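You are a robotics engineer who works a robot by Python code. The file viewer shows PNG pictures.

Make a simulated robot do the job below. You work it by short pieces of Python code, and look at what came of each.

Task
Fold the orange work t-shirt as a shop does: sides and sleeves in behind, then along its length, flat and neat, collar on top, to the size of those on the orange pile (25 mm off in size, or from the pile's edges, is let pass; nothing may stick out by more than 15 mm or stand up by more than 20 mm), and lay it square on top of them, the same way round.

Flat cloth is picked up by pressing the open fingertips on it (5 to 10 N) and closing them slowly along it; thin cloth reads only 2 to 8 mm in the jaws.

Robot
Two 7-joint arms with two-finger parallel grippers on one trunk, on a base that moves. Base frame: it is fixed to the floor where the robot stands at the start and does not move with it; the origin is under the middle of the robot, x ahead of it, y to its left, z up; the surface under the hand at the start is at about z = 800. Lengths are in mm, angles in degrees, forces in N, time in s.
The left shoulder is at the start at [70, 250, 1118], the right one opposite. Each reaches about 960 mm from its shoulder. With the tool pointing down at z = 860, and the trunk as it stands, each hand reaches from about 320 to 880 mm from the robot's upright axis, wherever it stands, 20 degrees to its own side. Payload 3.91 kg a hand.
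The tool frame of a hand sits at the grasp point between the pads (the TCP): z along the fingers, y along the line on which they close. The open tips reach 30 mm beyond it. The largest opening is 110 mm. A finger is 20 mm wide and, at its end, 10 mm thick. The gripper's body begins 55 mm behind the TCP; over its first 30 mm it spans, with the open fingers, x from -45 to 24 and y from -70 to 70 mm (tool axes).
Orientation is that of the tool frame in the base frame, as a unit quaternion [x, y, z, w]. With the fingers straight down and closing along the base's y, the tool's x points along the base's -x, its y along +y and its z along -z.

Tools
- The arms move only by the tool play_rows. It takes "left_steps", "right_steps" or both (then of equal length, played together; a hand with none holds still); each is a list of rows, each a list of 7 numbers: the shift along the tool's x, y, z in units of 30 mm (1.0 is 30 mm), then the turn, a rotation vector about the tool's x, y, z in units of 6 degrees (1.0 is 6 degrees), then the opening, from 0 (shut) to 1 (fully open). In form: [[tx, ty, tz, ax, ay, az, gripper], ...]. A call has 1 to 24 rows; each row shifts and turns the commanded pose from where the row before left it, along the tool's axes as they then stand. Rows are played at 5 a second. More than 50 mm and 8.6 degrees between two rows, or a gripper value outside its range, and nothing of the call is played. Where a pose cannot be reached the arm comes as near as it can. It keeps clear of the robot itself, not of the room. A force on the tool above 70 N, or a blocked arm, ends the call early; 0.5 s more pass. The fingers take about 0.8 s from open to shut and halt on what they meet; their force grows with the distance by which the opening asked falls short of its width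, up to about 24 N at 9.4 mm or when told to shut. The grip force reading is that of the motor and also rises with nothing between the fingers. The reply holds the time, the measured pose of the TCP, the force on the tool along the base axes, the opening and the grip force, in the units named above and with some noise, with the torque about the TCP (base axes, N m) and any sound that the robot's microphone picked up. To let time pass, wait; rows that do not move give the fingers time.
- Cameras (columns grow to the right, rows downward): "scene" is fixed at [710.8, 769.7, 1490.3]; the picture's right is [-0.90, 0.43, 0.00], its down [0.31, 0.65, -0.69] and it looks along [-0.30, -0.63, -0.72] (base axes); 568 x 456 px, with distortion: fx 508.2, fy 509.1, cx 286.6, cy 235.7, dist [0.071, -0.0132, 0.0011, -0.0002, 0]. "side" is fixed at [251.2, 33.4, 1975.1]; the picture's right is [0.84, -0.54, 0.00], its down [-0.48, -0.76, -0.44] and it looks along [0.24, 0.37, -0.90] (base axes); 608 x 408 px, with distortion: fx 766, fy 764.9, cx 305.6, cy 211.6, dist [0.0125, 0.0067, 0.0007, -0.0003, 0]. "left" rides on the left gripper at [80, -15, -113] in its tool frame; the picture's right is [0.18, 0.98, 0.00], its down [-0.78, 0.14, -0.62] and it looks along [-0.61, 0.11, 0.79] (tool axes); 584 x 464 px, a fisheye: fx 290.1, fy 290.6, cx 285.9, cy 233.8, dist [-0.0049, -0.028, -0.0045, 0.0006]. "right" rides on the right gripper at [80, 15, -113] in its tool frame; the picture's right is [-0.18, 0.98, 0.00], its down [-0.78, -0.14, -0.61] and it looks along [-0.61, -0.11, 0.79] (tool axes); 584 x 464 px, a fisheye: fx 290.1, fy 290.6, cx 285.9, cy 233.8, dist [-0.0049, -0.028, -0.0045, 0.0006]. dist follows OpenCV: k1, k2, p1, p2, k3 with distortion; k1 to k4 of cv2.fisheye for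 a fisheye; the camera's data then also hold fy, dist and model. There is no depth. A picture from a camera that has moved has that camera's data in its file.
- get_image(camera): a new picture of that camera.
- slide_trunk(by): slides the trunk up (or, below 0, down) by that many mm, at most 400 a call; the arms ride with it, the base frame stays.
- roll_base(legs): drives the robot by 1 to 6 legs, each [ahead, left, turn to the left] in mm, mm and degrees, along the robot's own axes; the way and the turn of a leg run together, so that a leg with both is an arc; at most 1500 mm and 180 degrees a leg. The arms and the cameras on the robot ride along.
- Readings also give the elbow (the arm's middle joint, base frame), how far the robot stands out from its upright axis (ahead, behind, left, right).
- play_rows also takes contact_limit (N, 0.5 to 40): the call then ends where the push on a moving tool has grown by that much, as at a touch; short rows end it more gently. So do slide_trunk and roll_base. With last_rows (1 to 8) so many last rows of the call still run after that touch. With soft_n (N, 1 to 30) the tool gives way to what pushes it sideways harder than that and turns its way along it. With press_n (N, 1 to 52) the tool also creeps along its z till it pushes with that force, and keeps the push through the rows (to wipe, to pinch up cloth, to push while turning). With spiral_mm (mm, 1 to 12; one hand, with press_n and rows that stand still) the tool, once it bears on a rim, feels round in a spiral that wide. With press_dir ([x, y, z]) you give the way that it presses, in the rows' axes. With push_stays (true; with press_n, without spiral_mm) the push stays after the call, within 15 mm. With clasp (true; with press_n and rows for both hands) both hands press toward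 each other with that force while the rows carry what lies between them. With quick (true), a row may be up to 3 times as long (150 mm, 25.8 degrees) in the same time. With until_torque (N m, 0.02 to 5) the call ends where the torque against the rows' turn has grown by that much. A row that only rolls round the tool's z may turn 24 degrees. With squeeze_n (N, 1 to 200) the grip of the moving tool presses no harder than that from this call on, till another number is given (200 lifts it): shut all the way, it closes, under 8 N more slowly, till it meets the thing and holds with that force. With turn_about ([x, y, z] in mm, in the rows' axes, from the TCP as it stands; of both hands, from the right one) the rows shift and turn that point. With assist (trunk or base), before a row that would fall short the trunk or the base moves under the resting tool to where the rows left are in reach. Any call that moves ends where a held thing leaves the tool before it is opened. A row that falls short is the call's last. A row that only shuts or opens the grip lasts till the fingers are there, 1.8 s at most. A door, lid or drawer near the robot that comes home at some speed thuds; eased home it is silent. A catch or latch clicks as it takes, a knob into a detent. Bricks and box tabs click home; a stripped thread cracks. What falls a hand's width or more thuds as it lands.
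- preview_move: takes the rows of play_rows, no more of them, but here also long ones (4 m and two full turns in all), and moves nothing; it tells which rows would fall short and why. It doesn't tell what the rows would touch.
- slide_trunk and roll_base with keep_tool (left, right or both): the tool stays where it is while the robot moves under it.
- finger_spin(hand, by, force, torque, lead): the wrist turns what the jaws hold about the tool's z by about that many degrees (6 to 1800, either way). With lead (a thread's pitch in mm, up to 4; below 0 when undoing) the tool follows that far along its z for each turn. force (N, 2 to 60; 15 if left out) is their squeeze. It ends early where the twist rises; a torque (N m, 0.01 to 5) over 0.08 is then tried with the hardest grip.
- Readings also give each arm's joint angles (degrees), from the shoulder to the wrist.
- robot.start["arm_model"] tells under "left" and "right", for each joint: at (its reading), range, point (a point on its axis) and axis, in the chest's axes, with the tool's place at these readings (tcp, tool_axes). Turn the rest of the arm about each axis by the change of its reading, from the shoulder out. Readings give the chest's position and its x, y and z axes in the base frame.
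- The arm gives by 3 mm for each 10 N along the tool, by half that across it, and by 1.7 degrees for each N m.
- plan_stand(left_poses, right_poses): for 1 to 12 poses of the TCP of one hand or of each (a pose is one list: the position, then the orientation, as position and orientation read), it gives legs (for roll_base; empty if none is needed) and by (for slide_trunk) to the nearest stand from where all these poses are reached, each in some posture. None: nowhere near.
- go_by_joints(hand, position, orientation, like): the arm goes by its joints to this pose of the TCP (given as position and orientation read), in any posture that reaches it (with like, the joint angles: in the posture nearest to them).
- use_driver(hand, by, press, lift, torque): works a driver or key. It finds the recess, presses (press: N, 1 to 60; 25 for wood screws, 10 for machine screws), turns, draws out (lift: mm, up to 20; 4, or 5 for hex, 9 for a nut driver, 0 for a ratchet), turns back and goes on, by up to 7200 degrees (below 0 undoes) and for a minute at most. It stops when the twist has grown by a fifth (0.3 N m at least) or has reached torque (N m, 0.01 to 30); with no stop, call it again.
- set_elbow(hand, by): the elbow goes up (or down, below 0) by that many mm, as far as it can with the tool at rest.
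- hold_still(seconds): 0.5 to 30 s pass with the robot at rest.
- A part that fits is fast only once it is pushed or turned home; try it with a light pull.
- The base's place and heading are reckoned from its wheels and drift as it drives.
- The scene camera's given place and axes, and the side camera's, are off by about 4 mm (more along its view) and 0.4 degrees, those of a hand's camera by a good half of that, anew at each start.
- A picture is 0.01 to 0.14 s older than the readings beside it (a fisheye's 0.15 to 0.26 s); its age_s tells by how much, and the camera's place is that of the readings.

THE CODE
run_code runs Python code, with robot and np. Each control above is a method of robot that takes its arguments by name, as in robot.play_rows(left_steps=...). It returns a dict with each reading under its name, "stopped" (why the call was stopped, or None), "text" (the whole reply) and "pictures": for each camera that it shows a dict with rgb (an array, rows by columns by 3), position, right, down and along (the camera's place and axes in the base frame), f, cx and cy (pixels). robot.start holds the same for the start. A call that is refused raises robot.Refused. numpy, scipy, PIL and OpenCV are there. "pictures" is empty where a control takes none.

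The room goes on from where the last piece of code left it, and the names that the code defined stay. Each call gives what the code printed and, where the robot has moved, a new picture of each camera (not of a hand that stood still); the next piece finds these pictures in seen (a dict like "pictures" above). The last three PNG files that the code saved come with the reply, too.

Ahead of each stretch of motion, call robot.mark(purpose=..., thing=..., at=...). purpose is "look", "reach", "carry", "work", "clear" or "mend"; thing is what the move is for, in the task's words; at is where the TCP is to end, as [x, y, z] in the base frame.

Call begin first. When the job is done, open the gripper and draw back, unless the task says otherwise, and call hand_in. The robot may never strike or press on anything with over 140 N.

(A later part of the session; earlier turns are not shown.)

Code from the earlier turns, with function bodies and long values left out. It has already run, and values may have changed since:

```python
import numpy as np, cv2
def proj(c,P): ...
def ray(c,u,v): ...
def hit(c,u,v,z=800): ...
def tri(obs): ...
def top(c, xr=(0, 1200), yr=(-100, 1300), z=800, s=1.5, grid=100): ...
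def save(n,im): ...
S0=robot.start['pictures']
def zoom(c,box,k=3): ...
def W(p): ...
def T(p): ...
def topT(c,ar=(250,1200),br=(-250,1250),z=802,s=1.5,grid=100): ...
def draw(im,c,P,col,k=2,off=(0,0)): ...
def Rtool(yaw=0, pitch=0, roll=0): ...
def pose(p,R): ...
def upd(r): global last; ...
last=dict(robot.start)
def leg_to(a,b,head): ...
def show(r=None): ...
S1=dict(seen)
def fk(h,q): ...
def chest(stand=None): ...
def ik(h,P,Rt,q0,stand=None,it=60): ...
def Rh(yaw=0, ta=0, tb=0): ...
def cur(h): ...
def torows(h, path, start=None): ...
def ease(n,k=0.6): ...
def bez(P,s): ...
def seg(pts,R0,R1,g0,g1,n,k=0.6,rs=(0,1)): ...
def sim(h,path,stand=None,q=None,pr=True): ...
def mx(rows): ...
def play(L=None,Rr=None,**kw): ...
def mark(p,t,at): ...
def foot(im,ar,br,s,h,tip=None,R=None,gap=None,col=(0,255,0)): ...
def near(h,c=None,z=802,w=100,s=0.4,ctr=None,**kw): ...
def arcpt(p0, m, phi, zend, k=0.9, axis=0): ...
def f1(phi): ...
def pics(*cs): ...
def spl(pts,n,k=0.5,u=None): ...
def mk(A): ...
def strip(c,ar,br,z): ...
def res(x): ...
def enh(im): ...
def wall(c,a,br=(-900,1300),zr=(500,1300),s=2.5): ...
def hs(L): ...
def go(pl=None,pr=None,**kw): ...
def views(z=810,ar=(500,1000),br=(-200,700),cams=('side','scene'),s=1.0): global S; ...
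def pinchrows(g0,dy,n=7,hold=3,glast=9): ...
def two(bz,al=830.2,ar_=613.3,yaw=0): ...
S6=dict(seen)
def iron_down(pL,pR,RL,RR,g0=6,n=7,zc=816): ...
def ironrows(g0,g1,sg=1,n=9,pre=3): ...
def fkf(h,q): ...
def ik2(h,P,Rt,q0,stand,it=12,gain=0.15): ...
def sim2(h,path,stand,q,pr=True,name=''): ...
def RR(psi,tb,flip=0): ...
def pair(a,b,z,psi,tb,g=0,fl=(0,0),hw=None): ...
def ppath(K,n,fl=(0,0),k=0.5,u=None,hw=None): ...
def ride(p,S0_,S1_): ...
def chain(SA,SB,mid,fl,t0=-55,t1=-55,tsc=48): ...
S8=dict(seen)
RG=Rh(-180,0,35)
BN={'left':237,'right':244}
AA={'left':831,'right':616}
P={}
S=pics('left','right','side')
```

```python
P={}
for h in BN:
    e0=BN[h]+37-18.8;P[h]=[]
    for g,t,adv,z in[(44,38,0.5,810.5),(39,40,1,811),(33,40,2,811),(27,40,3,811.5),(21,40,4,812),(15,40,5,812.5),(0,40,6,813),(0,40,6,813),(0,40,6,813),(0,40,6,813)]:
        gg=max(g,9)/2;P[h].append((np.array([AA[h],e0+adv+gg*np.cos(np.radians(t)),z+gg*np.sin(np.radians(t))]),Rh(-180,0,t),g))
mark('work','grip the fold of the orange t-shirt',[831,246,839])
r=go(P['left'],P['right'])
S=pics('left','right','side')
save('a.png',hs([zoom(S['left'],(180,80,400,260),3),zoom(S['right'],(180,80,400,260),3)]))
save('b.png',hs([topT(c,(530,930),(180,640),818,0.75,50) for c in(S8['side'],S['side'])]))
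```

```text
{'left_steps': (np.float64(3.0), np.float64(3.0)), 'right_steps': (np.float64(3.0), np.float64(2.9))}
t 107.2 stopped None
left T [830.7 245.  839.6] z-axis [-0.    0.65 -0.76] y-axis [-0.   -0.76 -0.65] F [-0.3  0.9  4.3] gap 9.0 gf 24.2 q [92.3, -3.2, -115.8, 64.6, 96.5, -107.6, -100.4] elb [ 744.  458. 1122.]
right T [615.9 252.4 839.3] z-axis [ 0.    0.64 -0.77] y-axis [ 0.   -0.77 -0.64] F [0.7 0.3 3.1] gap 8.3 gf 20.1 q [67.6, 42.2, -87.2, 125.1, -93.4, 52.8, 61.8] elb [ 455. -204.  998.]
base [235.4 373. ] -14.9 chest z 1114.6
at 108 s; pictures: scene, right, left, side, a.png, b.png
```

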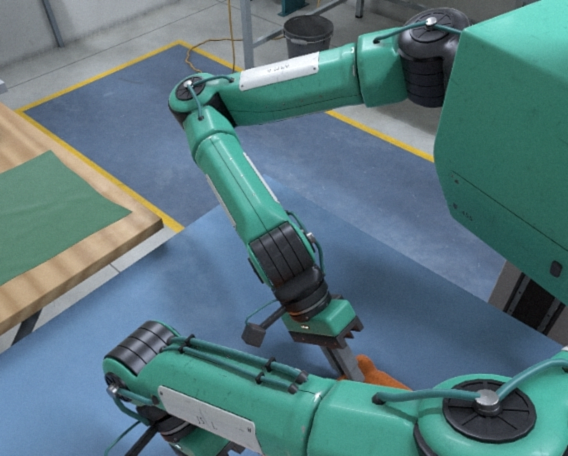

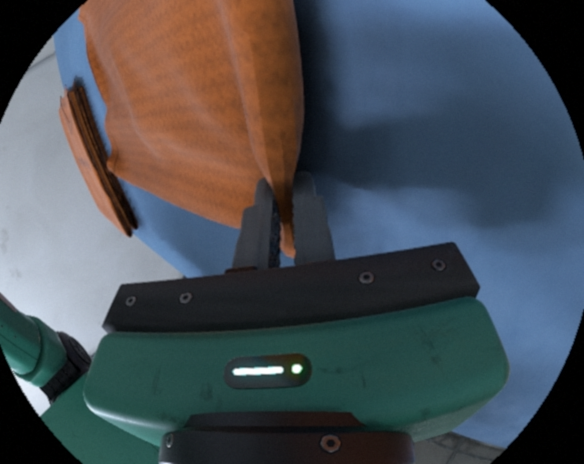

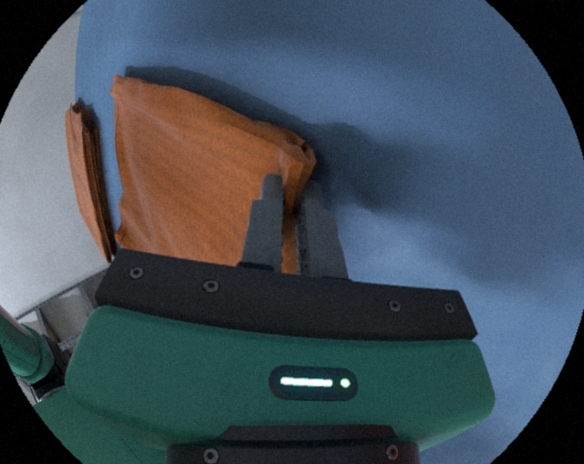

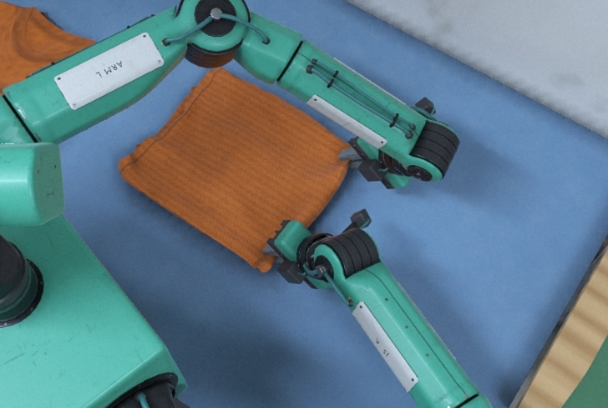

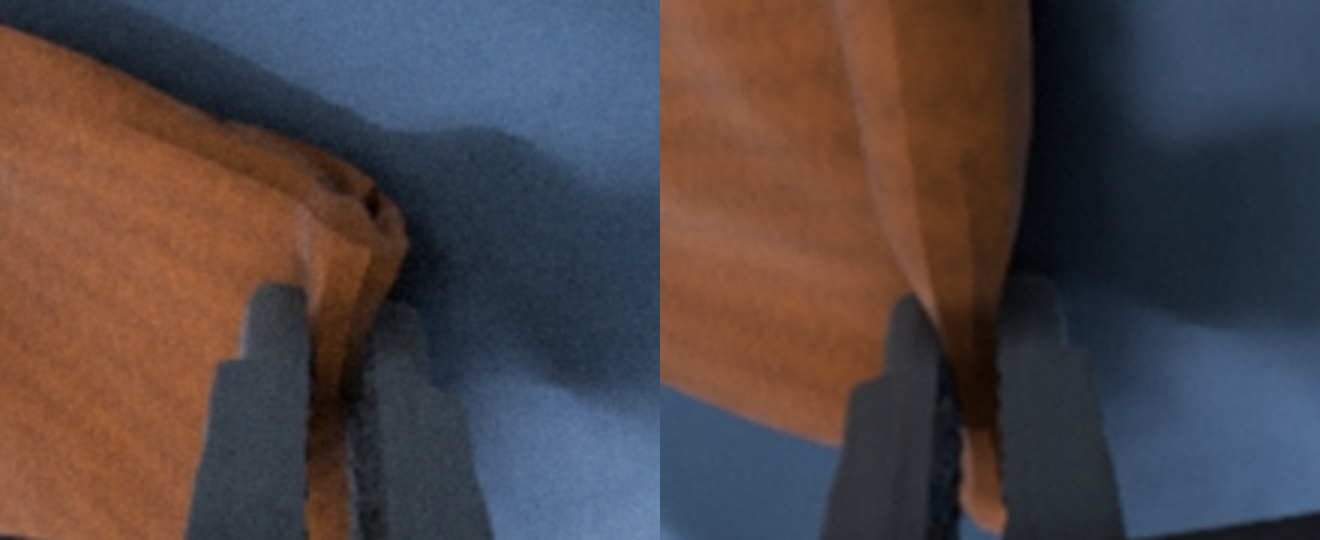

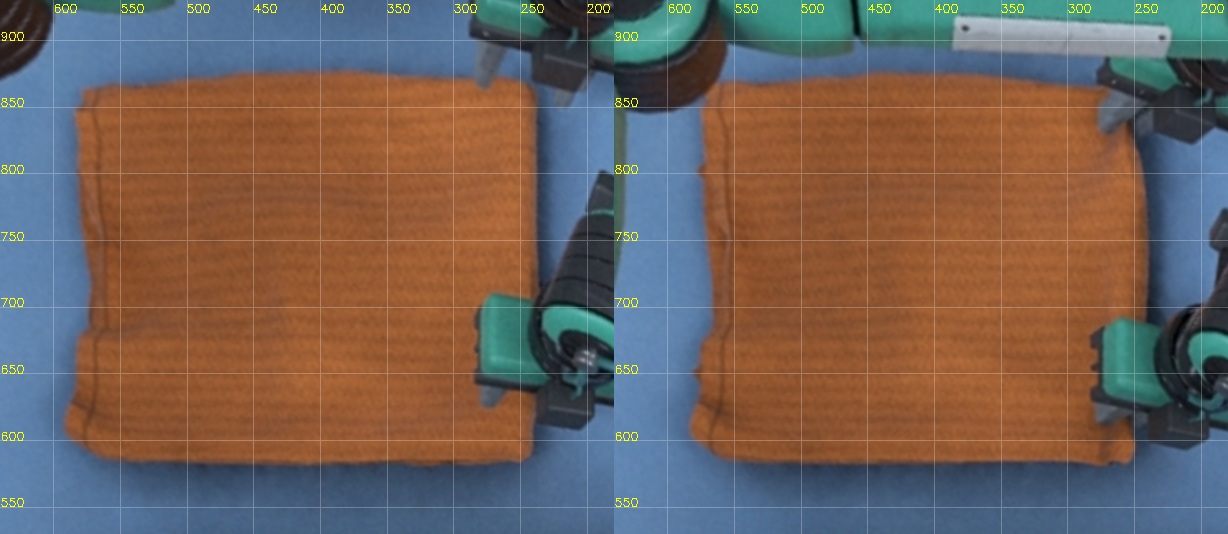

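```python
tl=cur('left')[0];tr=cur('right')[0];m0=(tl+tr)/2;HW=np.linalg.norm(tl-tr)/2+0.5;psi0=np.degrees(np.arctan2(tl[1]-tr[1],tl[0]-tr[0]));print(m0,HW,psi0)
FL=(-180,-180)
def chain2(SB,mid,t0,t1,dz):
    q={h:last[h+'_joint angles'] for h in('left','right')}
    SAz=(235.4,373,-15,1114)
    pl,pr=ppath([[*m0,psi0,40,0],[735,300,930,0,22,0],[780,320,1070,18,0,0],mid],10,FL)
    q['left']=sim2('left',pl,SAz,q['left'],name='lift');q['right']=sim2('right',pr,SAz,q['right'],name='lift')
    m2=ride(mid,SAz,SB);print(np.round(m2))
    pl,pr=ppath([m2,[810,865,1195,90,t0,0]],8,FL)
    q['left']=sim2('left',pl,SB,q['left'],name='over');q['right']=sim2('right',pr,SB,q['right'],name='over')
    pl,pr=ppath([[810,865,1195,90,t0,0],[750,865,1150,90,t0,0],[430,865,852,90,t1,0],[385,865,866,90,t1,0]],12,FL)
    q['left']=sim2('left',pl,SB,q['left'],name='drape');q['right']=sim2('right',pr,SB,q['right'],name='drape')
for SB in[(-70,680,22,1190),(-40,680,30,1190),(-70,690,22,1114)]:
    print(SB);chain2(SB,[840,310,1150+(1190-SB[3]),42,-25,0],-66,-68,0)
```

```text
[723.3321516  268.09607166 816.56882235] 107.90307330102077 -1.931053999079092
(-70, 680, 22, 1190)
lift left err 0.0 margins [46. 23. 30. 52. 49. 12. 70.] q [ 124.   42. -104.   92.  108.  -75.  -74.] elbow [ 681.  770. 1285.] wrist [ 858.  451. 1349.]
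lift right err 0.0 margins [42. 33. 49. 19. 70. 16. 92.] q [128.  10. -98.  94. -76.  97.  22.] elbow [ 525.  -21. 1355.] wrist [ 698.  307. 1349.]
[ 451.  994. 1226.   79.  -25.    0.]
over left err 0.0 margins [ 48.  27.  44.  47.  58.  44. 100.] q [ 103.    4. -102.   49.   68.  -32.  -46.] elbow [ 257. 1090. 1277.] wrist [ 609.  973. 1284.]
over right err 0.0 margins [ 41.  35.  28.  49.  31.  21. 153.] q [ 117.   29. -118.   83. -133.   66.    1.] elbow [ 453.  426. 1343.] wrist [ 609.  757. 1285.]
drape left err 0.0 margins [ 67.  31.  42.  16. 104.  53. 135.] q [  61.   48. -105.  128.  -21.  -62.    5.] elbow [  20. 1290. 1053.] wrist [181. 973. 948.]
drape right err 0.0 margins [54. 16.  6. 18.  9.  2. 94.] q [  95.   -7. -141.  126. -137.  113.   78.] elbow [ 431.  674. 1210.] wrist [181. 757. 949.]
(-40, 680, 30, 1190)
lift left err 0.0 margins [46. 23. 30. 52. 49. 12. 70.] q [ 124.   42. -104.   92.  108.  -75.  -74.] elbow [ 681.  770. 1285.] wrist [ 858.  451. 1349.]
lift right err 0.0 margins [42. 33. 49. 19. 70. 16. 92.] q [128.  10. -98.  94. -76.  97.  22.] elbow [ 525.  -21. 1355.] wrist [ 698.  307. 1349.]
[ 432. 1063. 1226.   87.  -25.    0.]
over left err 0.0 margins [ 48.  19.  44.  45.  58.  44. 101.] q [ 103.   -4. -101.   47.   71.  -31.  -49.] elbow [ 254. 1080. 1275.] wrist [ 609.  973. 1284.]
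over right err 0.0 margins [ 39.  36.  26.  42.  28.  20. 152.] q [ 121.   42. -121.   97. -136.   73.    4.] elbow [ 503.  406. 1342.] wrist [ 609.  757. 1285.]
drape left err 0.0 margins [ 67.  23.  42.  17. 102.  55. 133.] q [  61.   42. -105.  127.  -20.  -60.    2.] elbow [  -0. 1283. 1040.] wrist [181. 973. 948.]
drape right err 1.5 margins [50. 12.  1. 13. 10.  1. 78.] q [  96.  -11. -145.  131. -124.  113.   94.] elbow [ 437.  766. 1217.] wrist [181. 757. 949.]
(-70, 690, 22, 1114)
lift left err 0.0 margins [42. 24. 30. 60. 48. 12. 70.] q [ 128.   38. -101.   84.  113.  -82.  -77.] elbow [ 674.  753. 1313.] wrist [ 858.  451. 1425.]
lift right err 0.0 margins [35. 32. 48. 19. 70. 14. 93.] q [135.   9. -99.  86. -70. 100.  15.] elbow [ 496.   -3. 1395.] wrist [ 698.  307. 1425.]
[ 451. 1004. 1226.   79.  -25.    0.]
over left err 0.0 margins [44. 24. 46. 41. 53. 37. 97.] q [ 108.    1. -101.   43.   79.  -36.  -56.] elbow [ 256. 1077. 1237.] wrist [ 609.  973. 1284.]
over right err 0.0 margins [ 34.  34.  29.  55.  38.  18. 161.] q [ 122.   29. -117.   80. -126.   66.   -7.] elbow [ 437.  429. 1299.] wrist [ 609.  757. 1285.]
drape left err 0.0 margins [ 60.  29.  39.   8.  92.  47. 127.] q [  75.   47. -108.  136.   -9.  -68.    5.] elbow [  48. 1307. 1036.] wrist [181. 973. 948.]
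drape right err 0.0 margins [48. 17. 10.  9. 14.  4. 93.] q [ 108.   -6. -137.  135. -129.  110.   79.] elbow [ 418.  677. 1222.] wrist [181. 757. 949.]
at 108 s; pictures: none, as the robot has not moved
```

```python
print([T(hit(S0['scene'],*uv,0)).round(0) for uv in[(178,42),(360,128),(560,218),(20,110)]])
K=[[*m0,psi0,40,0],[726,290,860,-1,33,0],[738,335,970,2,18,0],[780,350,1110,17,-3,0],[835,325,1215,40,-25,0]]
pl,pr=ppath(K,22,FL,k=0.5)
mark('carry','folded orange t-shirt',pl[-1][0]-30*T(pl[-1][1][:,2]))
r=go(pl,pr)
```

```text
[array([ -920., -2166.,     0.]), array([-932., -752.,    0.]), array([-949.,  251.,    0.]), array([  136., -2160.,     0.])]
{'left_steps': (np.float64(27.7), np.float64(5.1)), 'right_steps': (np.float64(26.2), np.float64(5.1))}
t 113.6 stopped None
left T [ 908.7  407.8 1238.4] z-axis [ 0.27 -0.33 -0.9 ] y-axis [ 0.58 -0.69  0.43] F [-0.1  0.  -0.9] gap 7.8 gf 22.6 q [120.8, 41.8, -89.8, 88.0, 107.0, -86.3, -75.8] elb [ 692.  774. 1273.]
right T [ 745.7  269.9 1241. ] z-axis [ 0.27 -0.33 -0.9 ] y-axis [ 0.58 -0.69  0.43] F [ 0.3  0.2 -0.7] gap 7.7 gf 19.2 q [134.9, 7.9, -97.7, 88.3, -69.2, 100.8, 20.5] elb [ 508.    9. 1393.]
base [235.4 373. ] -14.9 chest z 1113.5
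at 114 s; pictures: scene, right, left, side
```

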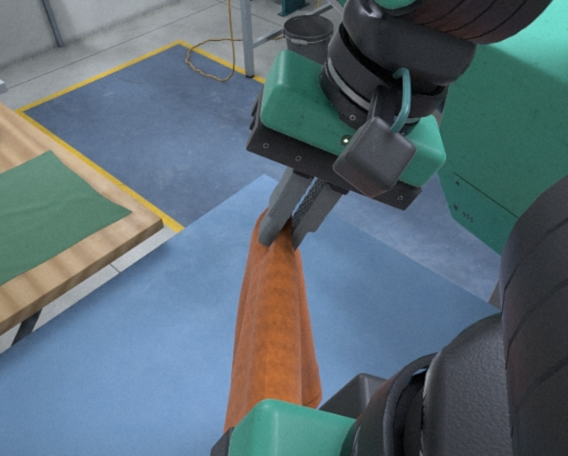

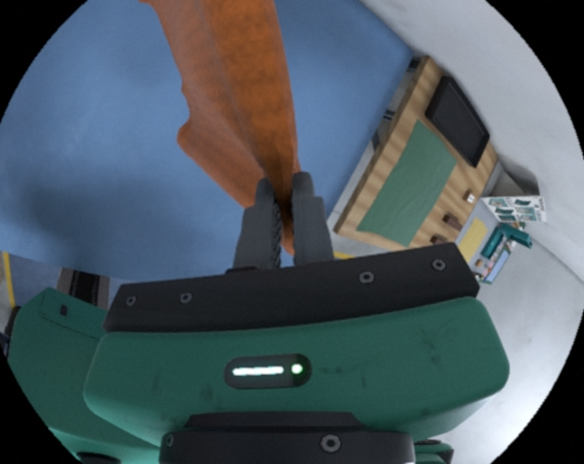

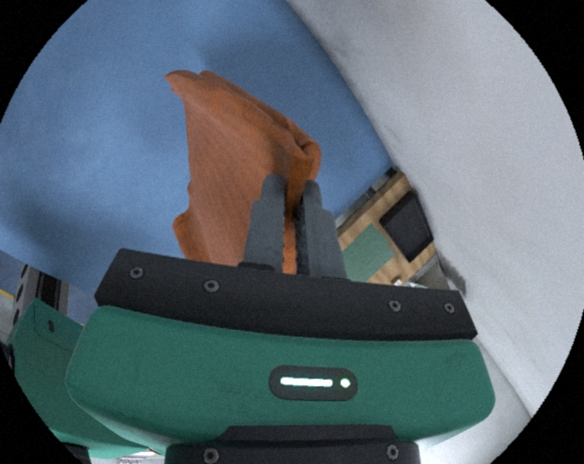

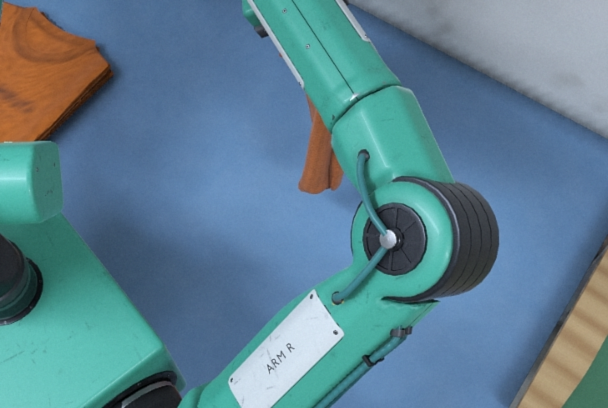

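```python
lg=leg_to(-90,685,17);print(lg)
mark('carry','folded orange t-shirt',[440,1060,1238])
r=upd(robot.roll_base(legs=[lg]));show(r);print(r['text'][-300:])
```

```text
[-323.76019892111066, 322.02916047094004, 31.900000000000002]
t 117.3 stopped None
left T [ 455.1 1072.5 1238.9] z-axis [ 0.41 -0.13 -0.9 ] y-axis [ 0.87 -0.26  0.43] F [-0.2 -0.6 -0.8] gap 7.8 gf 21.4 q [120.8, 41.8, -89.7, 87.9, 107.0, -86.3, -75.9] elb [  72. 1260. 1273.]
right T [ 394.6  867.7 1240.9] z-axis [ 0.41 -0.13 -0.9 ] y-axis [ 0.87 -0.26  0.43] F [ 0.4  0.1 -0.9] gap 7.7 gf 17.9 q [134.9, 7.9, -97.7, 88.4, -69.3, 100.8, 20.5] elb [ 340.  520. 1393.]
base [-83.6 676.8] 18.3 chest z 1113.2
.5]
right_elbow: [115.0, 610.1, 1392.9]
trunk travel left (down, up): [-549.0, 391.0]
robot x, y, heading: [-336.2, 593.3, 40.8]
stands out: [680.0, 290.0, 580.0, 350.0]
chest position: [-337.1, 595.1, 1113.2]
chest axes: [[0.7528, 0.6583, -0.0042], [-0.6583, 0.7528, -0.0009], [0.0026, 0.0035, 1.0]]
at 117 s; pictures: scene, right, left, side
```

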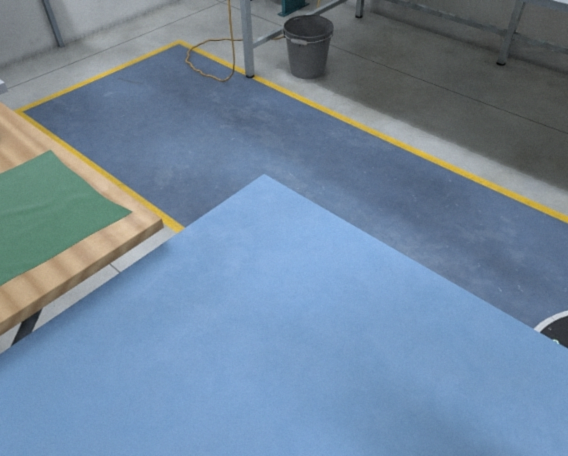

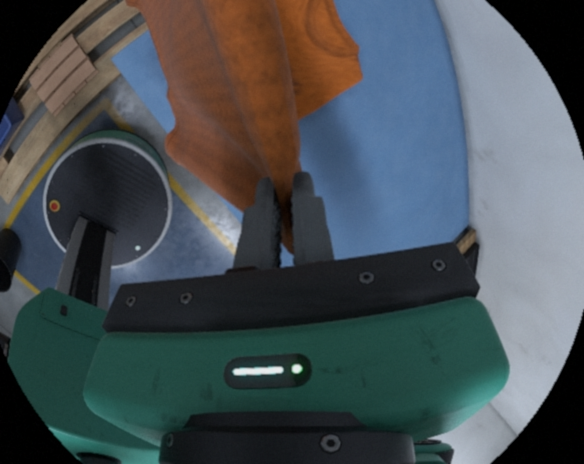

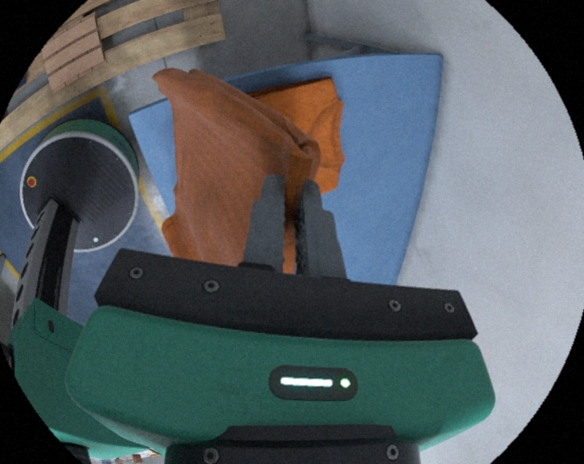

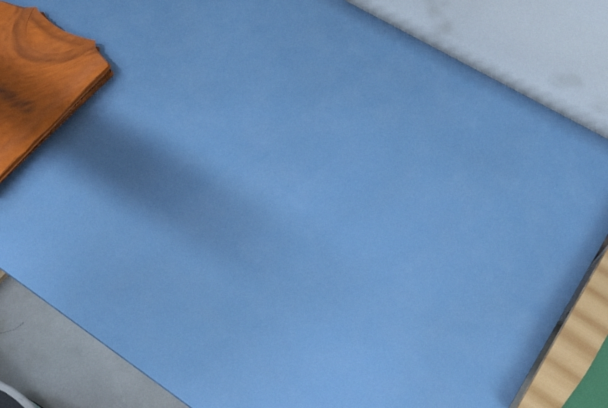

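```python
S9=dict(seen)
save('a.png',hs([topT(S9[k],(300,850),(660,1100),836,0.8,50) for k in('left','right','side')]))
save('b.png',hs([zoom(S9['left'],(120,40,370,280),3),zoom(S9['right'],(130,0,380,240),3)]))
for k in('left','right'):print(k,T(S9[k]['position']).round(0))
print('table near-left',T(hit(S9['left'],128.5,115,801)).round(0),T(hit(S9['right'],112,60,801)).round(0),'before',T(hit(S1['left'],541.5,120,801)).round(0))
print('table far-left',T(hit(S9['left'],442,55,801)).round(0))
```

```text
left [ 419. 1168. 1334.]
right [ 385.  954. 1348.]
table near-left [ 344. 1034.  801.] [ 340. 1034.  801.] before [ 341. 1038.  801.]
table far-left [1145. 1050.  801.]
at 117 s; pictures: a.png, b.png
```

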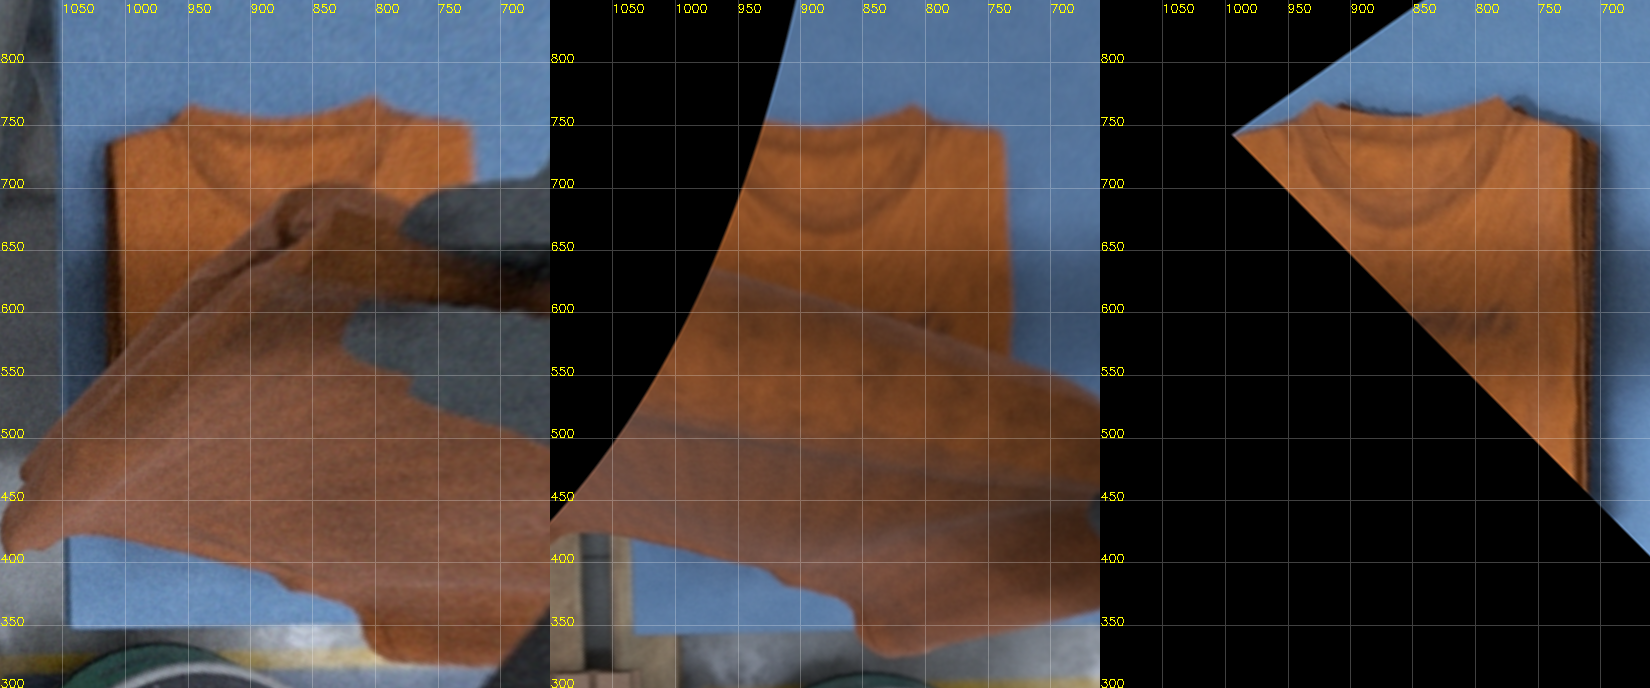

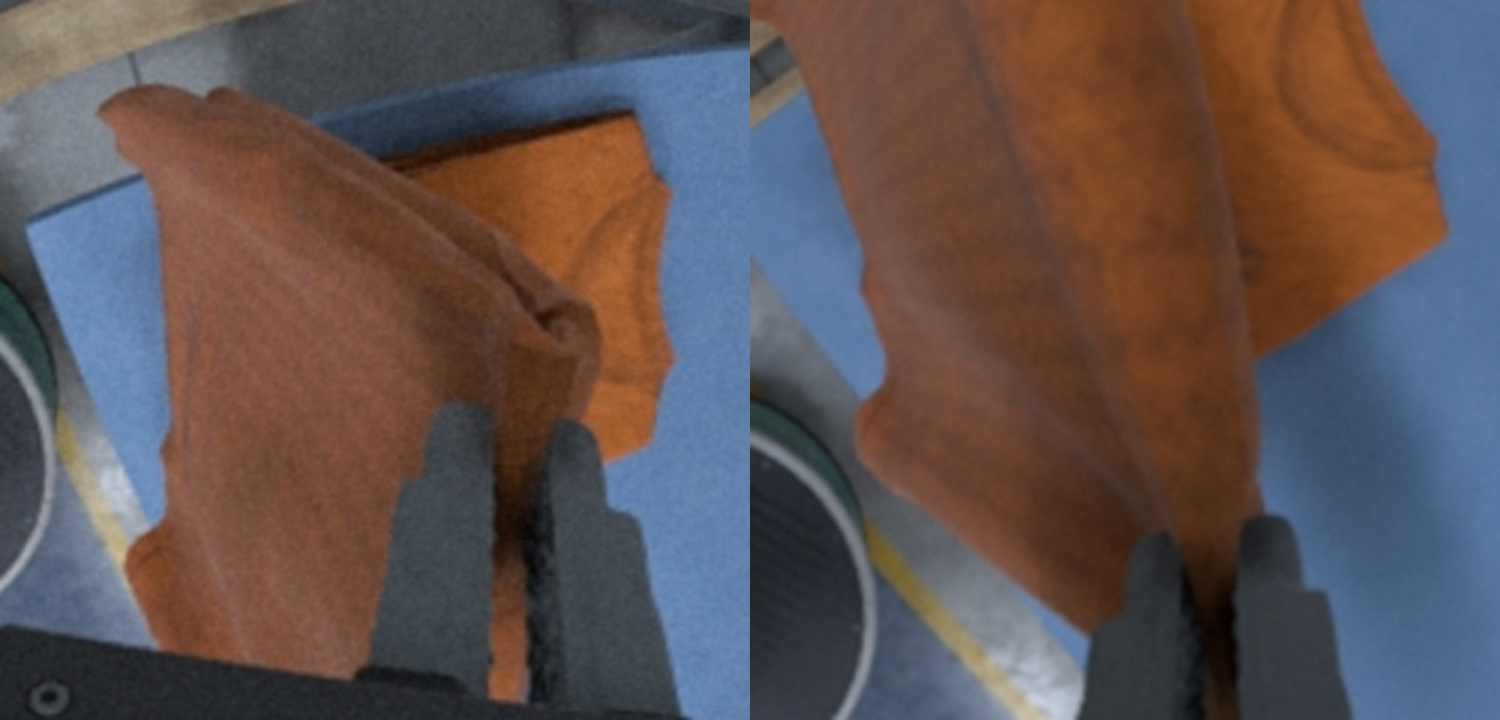

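```python
def tt(n,obs):
    P,e=tri(obs);print(n,T(P).round(0),np.round(e,1))
Lc,Rc=S9['left'],S9['right']
tt('R shoulder',[(Lc,337.3,187),(Rc,362.5,77.5)])
tt('R tip',[(Lc,345,159),(Rc,359,46)])
tt('R shoulder w side',[(Lc,337.3,187),(Rc,362.5,77.5),(S9['side'],109,65)])
tt('R tip w side',[(Lc,345,159),(Rc,359,46),(S9['side'],94,40.5)])
tt('L tip w side',[(Lc,343,101),(S9['side'],33,7)])
for c,n in((S6['left'],'S6L'),(S6['right'],'S6R')):print(n,T(c['position']).round(0))
tt('R tip S6',[(S6['left'],512,152),(S6['right'],492.5,238)])
tt('L tip S6',[(S6['left'],559.5,176),(S6['right'],551,216)])
tt('R sh S6',[(S6['left'],497,108),(S6['right'],465,234)])
save('a.png',hs([zoom(Lc,(300,60,370,210),6),zoom(Rc,(290,0,380,150),6),zoom(S9['side'],(0,0,130,150),6)]))
```

```text
R shoulder [733. 750. 861.] [3.6 3.6]
R tip [763. 812. 847.] [2.7 2.7]
R shoulder w side [752. 730. 830.] [7.5 7.5 4.4]
R tip w side [782. 798. 819.] [6.2 6.9 3.3]
L tip w side [775. 947. 818.] [1.6 1.6]
S6L [ 742.  510. 1040.]
S6R [ 527.  537. 1043.]
R tip S6 [771. 797. 823.] [0.5 0.5]
L tip S6 [765. 945. 826.] [0.7 0.7]
R sh S6 [735. 728. 838.] [0. 0.]
at 117 s; pictures: a.png
```

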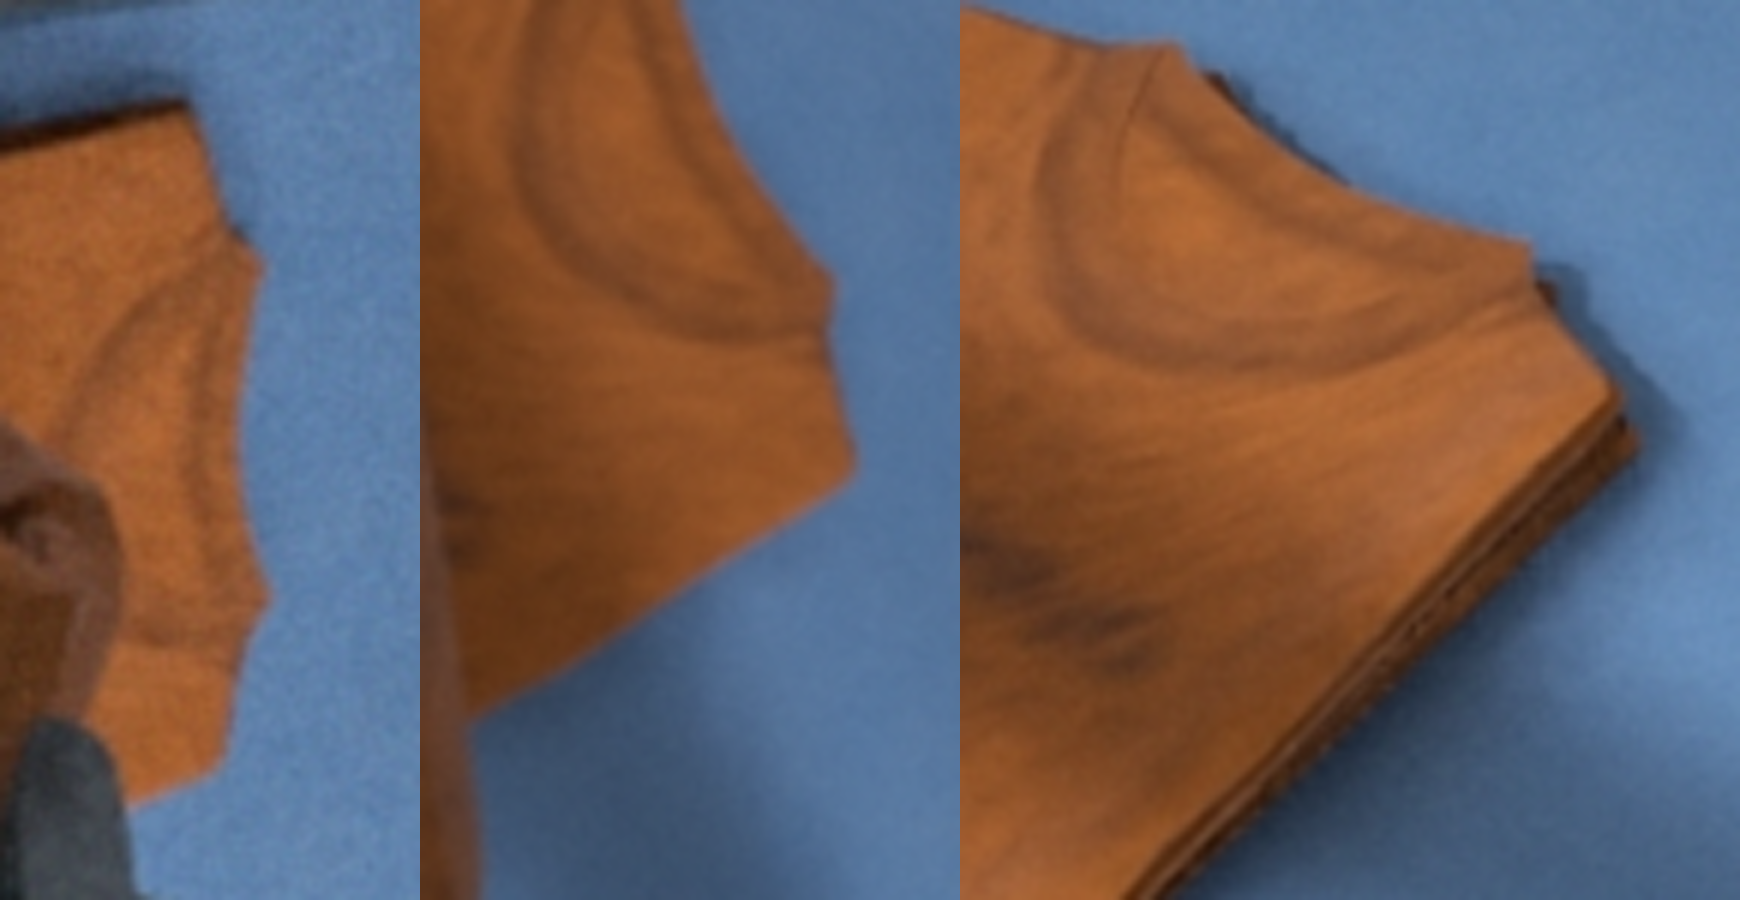

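```python
def midpose():
    tl=cur('left')[0];tr=cur('right')[0];m=(tl+tr)/2;psi=np.degrees(np.arctan2(tl[1]-tr[1],tl[0]-tr[0]))
    z=T(cur('left')[1][:,2]);return [*m,psi,-np.degrees(np.arccos(-z[2])),0]
m=midpose();print(np.round(m,1))
K=[m,[620,895,1212,86,-45,0],[835,871,1200,91.5,-66,0]]
pl,pr=ppath(K,22,FL,k=0.9)
mark('carry','folded orange t-shirt',pl[-1][0]-30*T(pl[-1][1][:,2]))
r=go(pl,pr)
```

```text
[ 437.1  966.2 1212.8   73.5  -25.4    0. ]
{'left_steps': (np.float64(25.1), np.float64(3.0)), 'right_steps': (np.float64(28.8), np.float64(3.0))}
t 123.3 stopped None
left T [ 805.   977.1 1212.7] z-axis [ 0.91  0.02 -0.41] y-axis [0.41 0.01 0.91] F [-0.1 -1.5 -0.9] gap 7.7 gf 21.4 q [105.1, 0.8, -92.3, 33.7, 75.6, -38.5, -63.8] elb [ 270. 1046. 1217.]
right T [ 810.8  760.9 1212. ] z-axis [ 0.91  0.03 -0.41] y-axis [0.41 0.01 0.91] F [-0.1  1.6 -0.7] gap 7.4 gf 18.2 q [119.3, 20.8, -115.9, 66.2, -121.8, 58.4, -13.9] elb [ 417.  451. 1292.]
base [-83.6 676.8] 18.3 chest z 1113.4
at 123 s; pictures: scene, right, left, side
```

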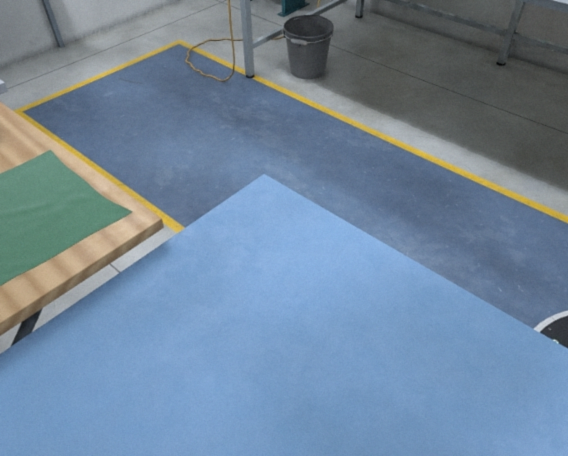

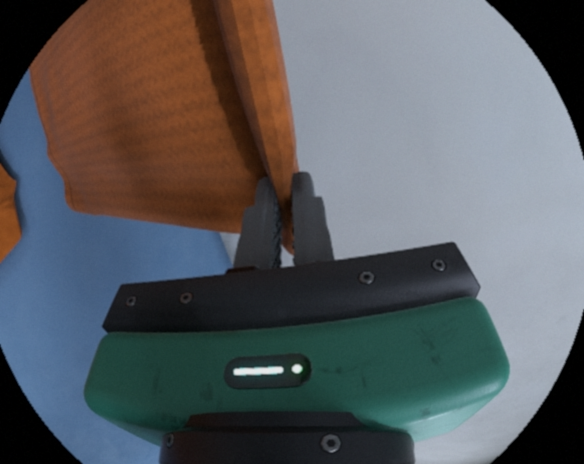

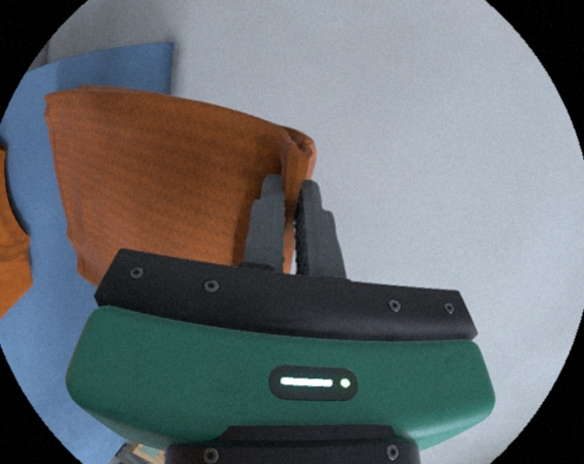

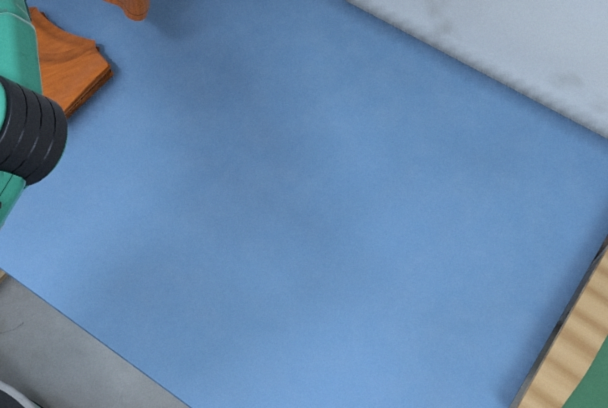

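```python
S10=dict(seen)
tt('hem R',[(S10['right'],68,205),(S10['left'],78,271)])
tt('hem R side',[(S10['right'],68,205),(S10['side'],135,20)])
tt('hem notch',[(S10['right'],47,150),(S10['left'],67,236)])
tt('pile tip',[(S10['right'],17,182),(S10['left'],31,240)])
for b in(1005,1010):
    p=T(S10['left']['position']);d=T(ray(S10['left'],46,97));print('hem L',(p+d*(b-p[1])/d[1]).round(0))
save('a.png',hs([zoom(S10['left'],(0,40,340,330),2),zoom(S10['right'],(0,0,340,290),2),zoom(S10['side'],(70,0,170,100),6)]))
```

```text
hem R [817. 745. 904.] [0.7 0.7]
hem R side [835. 733. 861.] [4.2 4.2]
hem notch [815. 822. 919.] [2.2 2.2]
pile tip [773. 808. 851.] [1.8 1.8]
hem L [ 824. 1005.  894.]
hem L [ 811. 1010.  929.]
at 123 s; pictures: a.png
```

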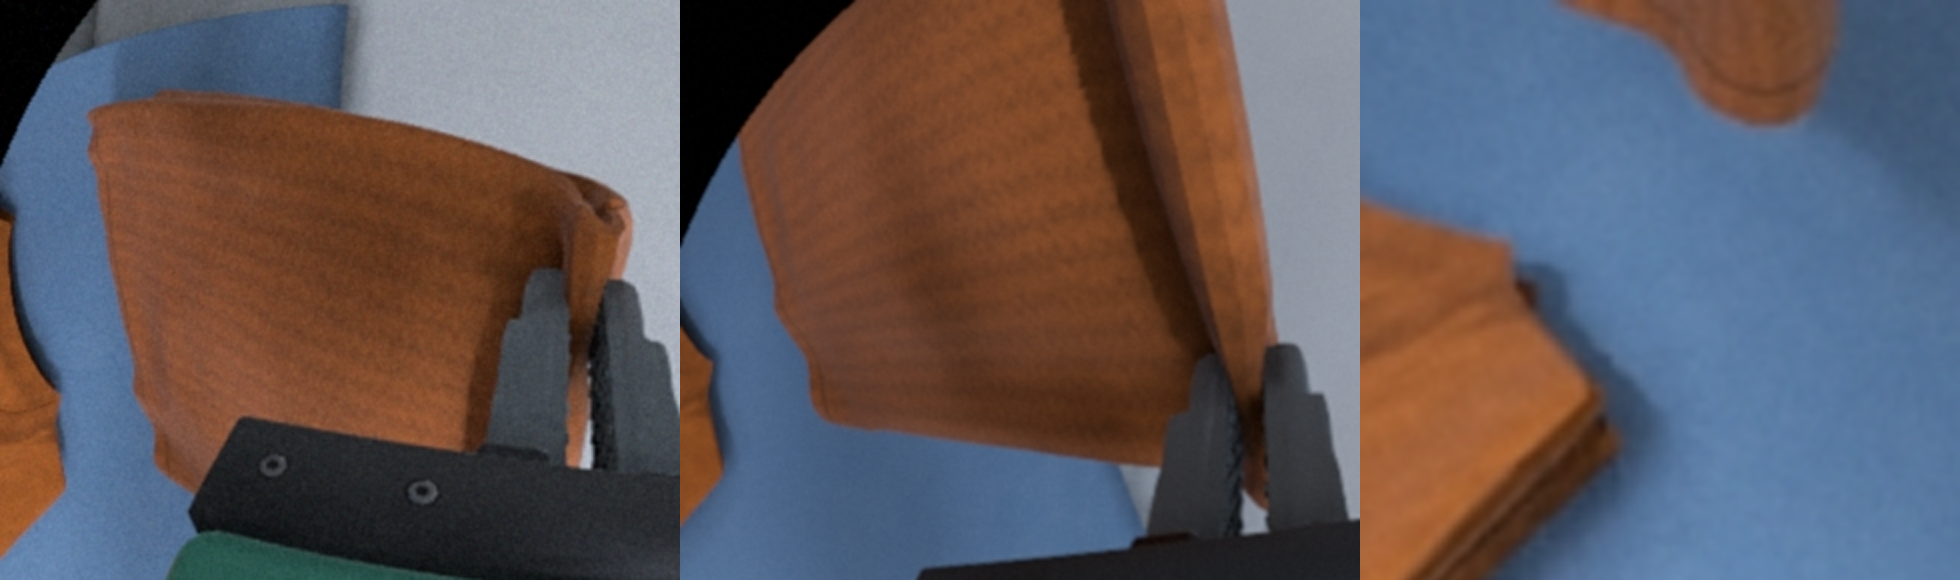

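```python
def bl(a): return 861+(a-430)*0.027
m=midpose();print(np.round(m,1))
K=[m]+[[a,bl(a),z,91.5,-66,0] for a,z in[(820,1152),(775,1127),(695,1102),(620,1038)]]
pl,pr=ppath(K,16,FL,k=0.6)
# preview of the rest too
K2=[K[-1]]+[[a,bl(a),z,91.5,-66,0] for a,z in[(540,952),(470,882),(432,854),(385,870)]]
pl2,pr2=ppath(K2,8,FL,k=0)
print(robot.preview_move(left_steps=torows('left',pl+pl2),right_steps=torows('right',pr+pr2))['text'])
mark('carry','folded orange t-shirt',pl[-1][0]-30*T(pl[-1][1][:,2]))
r=go(pl,pr)
```

```text
[ 835.3  869.8 1200.1   91.5  -66.1    0. ]
every row is in reach
{'left_steps': (np.float64(24.3), np.float64(0.3)), 'right_steps': (np.float64(24.3), np.float64(0.3))}
t 128.4 stopped None
left T [ 589.4  973.5 1050. ] z-axis [ 0.91  0.02 -0.41] y-axis [0.41 0.01 0.91] F [-0.3 -0.6 -0.2] gap 7.5 gf 22.0 q [100.7, 32.8, -101.4, 102.5, 32.4, -51.5, -10.2] elb [ 158. 1234. 1175.]
right T [ 595.2  758.1 1050.1] z-axis [ 0.91  0.02 -0.41] y-axis [0.41 0.01 0.91] F [ 0.2  0.9 -0.4] gap 7.4 gf 18.0 q [118.2, 26.3, -121.0, 112.5, -138.7, 82.6, 23.5] elb [ 421.  413. 1279.]
base [-83.6 676.8] 18.3 chest z 1113.9
at 129 s; pictures: scene, right, left, side
```

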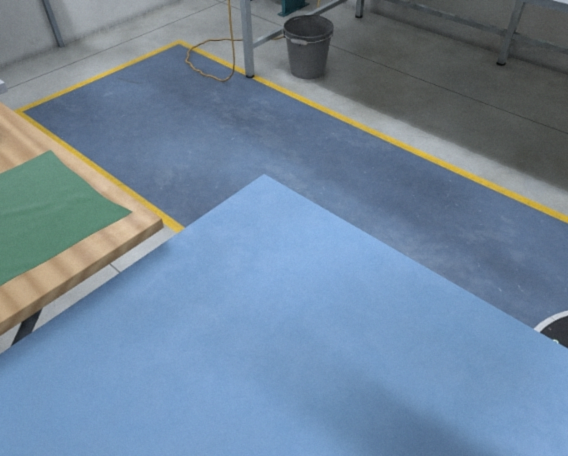

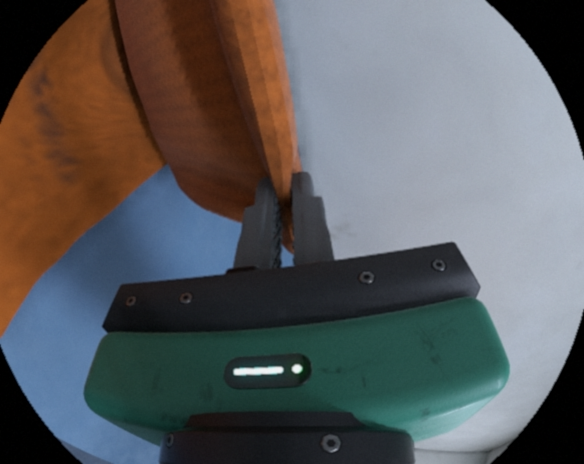

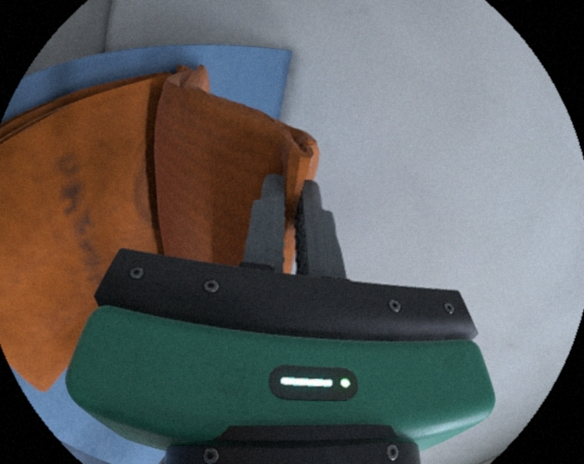

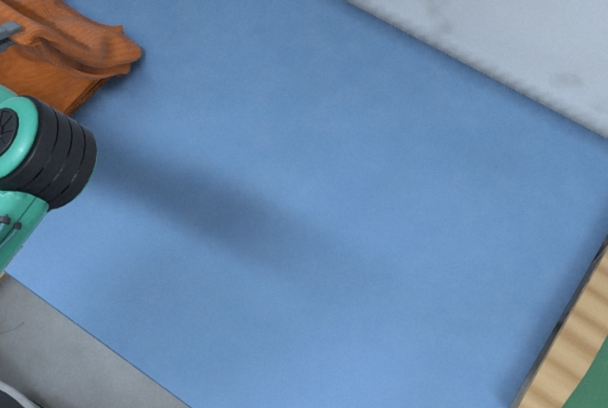

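```python
S11=dict(seen)
save('a.png',hs([topT(S11[k],(380,850),(660,1080),836,0.8,50) for k in('left','right','side')]))
save('b.png',hs([zoom(S11['side'],(0,0,180,130),5),zoom(S11['left'],(80,30,330,246),3)]))
```

```text
at 129 s; pictures: a.png, b.png
```

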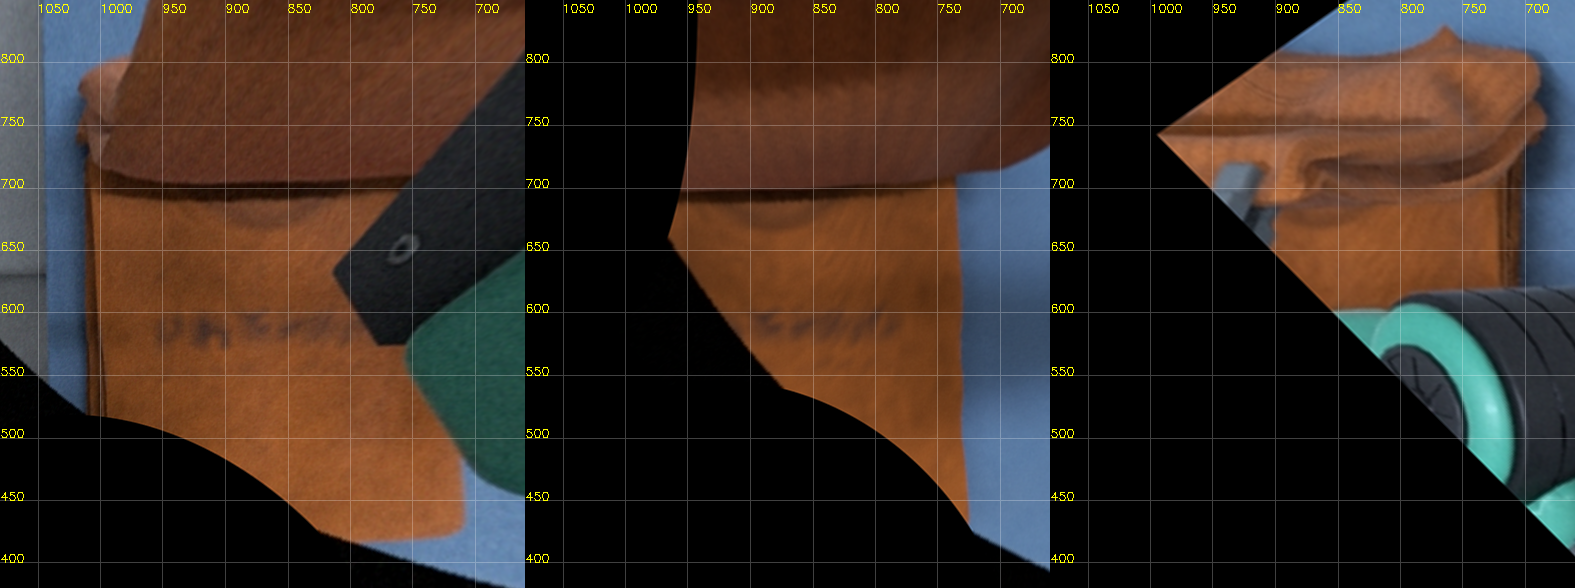

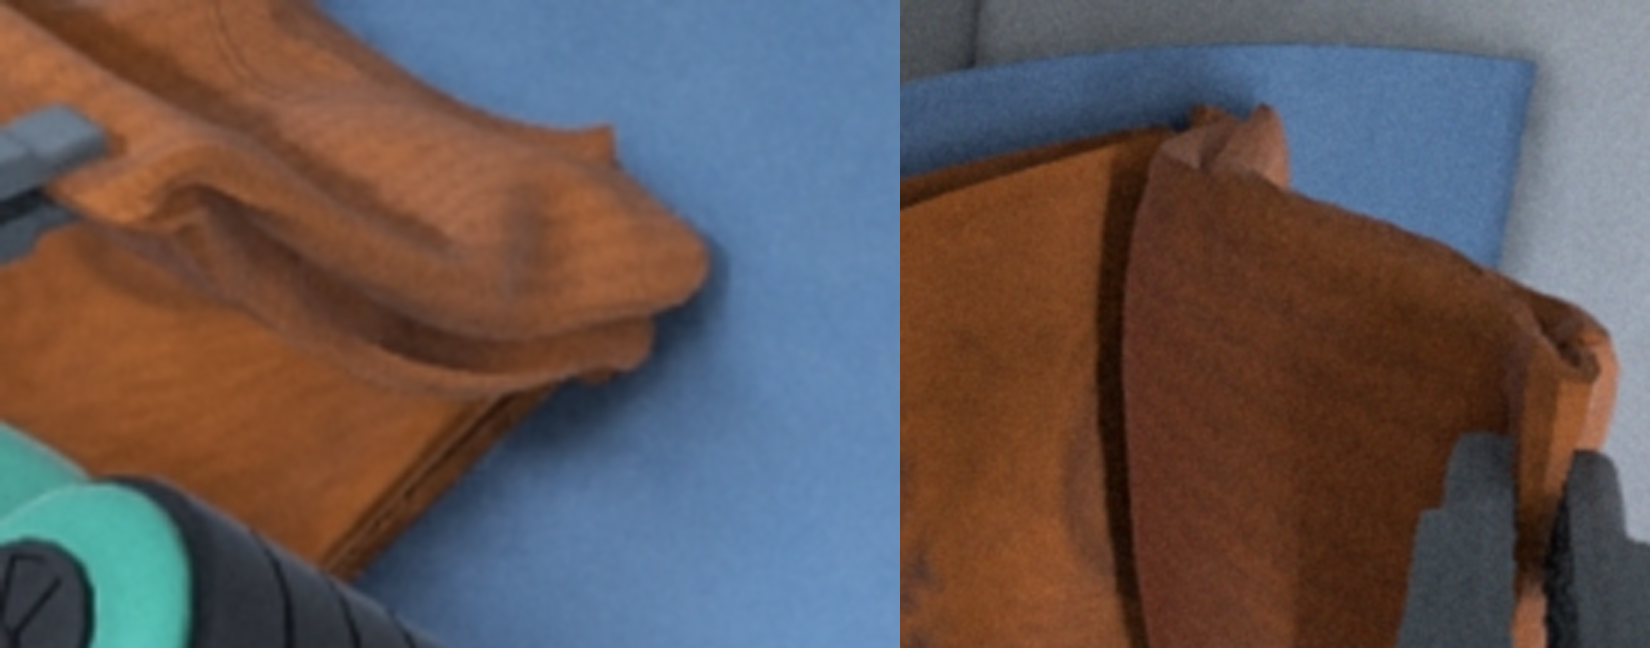

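```python
m=midpose();print(np.round(m,1))
K=[m]+[[a,b,z,91.5,-66,0] for a,b,z in[(545,868,985),(480,866,912),(442,864,864)]]
pl,pr=ppath(K,14,FL,k=0.7)
mark('carry','folded orange t-shirt',pl[-1][0]-30*T(pl[-1][1][:,2]))
r=go(pl,pr)
S=pics('left','right','side')
save('a.png',hs([topT(S[k],(380,850),(660,1080),845,0.8,50) for k in('left','right','side')]))
save('b.png',zoom(S['side'],(0,0,180,190),5))
```

```text
[ 619.7  866.4 1037.8   91.5  -65.8    0. ]
{'left_steps': (np.float64(25.0), np.float64(0.3)), 'right_steps': (np.float64(25.0), np.float64(0.5))}
t 132.7 stopped None
left T [411.9 970.1 876.6] z-axis [ 0.91  0.03 -0.4 ] y-axis [0.4  0.02 0.91] F [ 0.6 -0.2 -0.2] gap 7.5 gf 21.8 q [81.6, 45.2, -109.7, 128.3, -1.9, -65.9, 7.9] elb [  88. 1285. 1064.]
right T [419.  754.7 874.7] z-axis [ 0.91  0.03 -0.4 ] y-axis [0.4  0.01 0.91] F [-0.   0.2 -0.2] gap 7.4 gf 18.2 q [101.8, 9.3, -130.7, 127.8, -147.0, 106.4, 55.4] elb [ 446.  539. 1182.]
base [-83.6 676.8] 18.3 chest z 1113.5
at 133 s; pictures: scene, right, left, side, a.png, b.png
```

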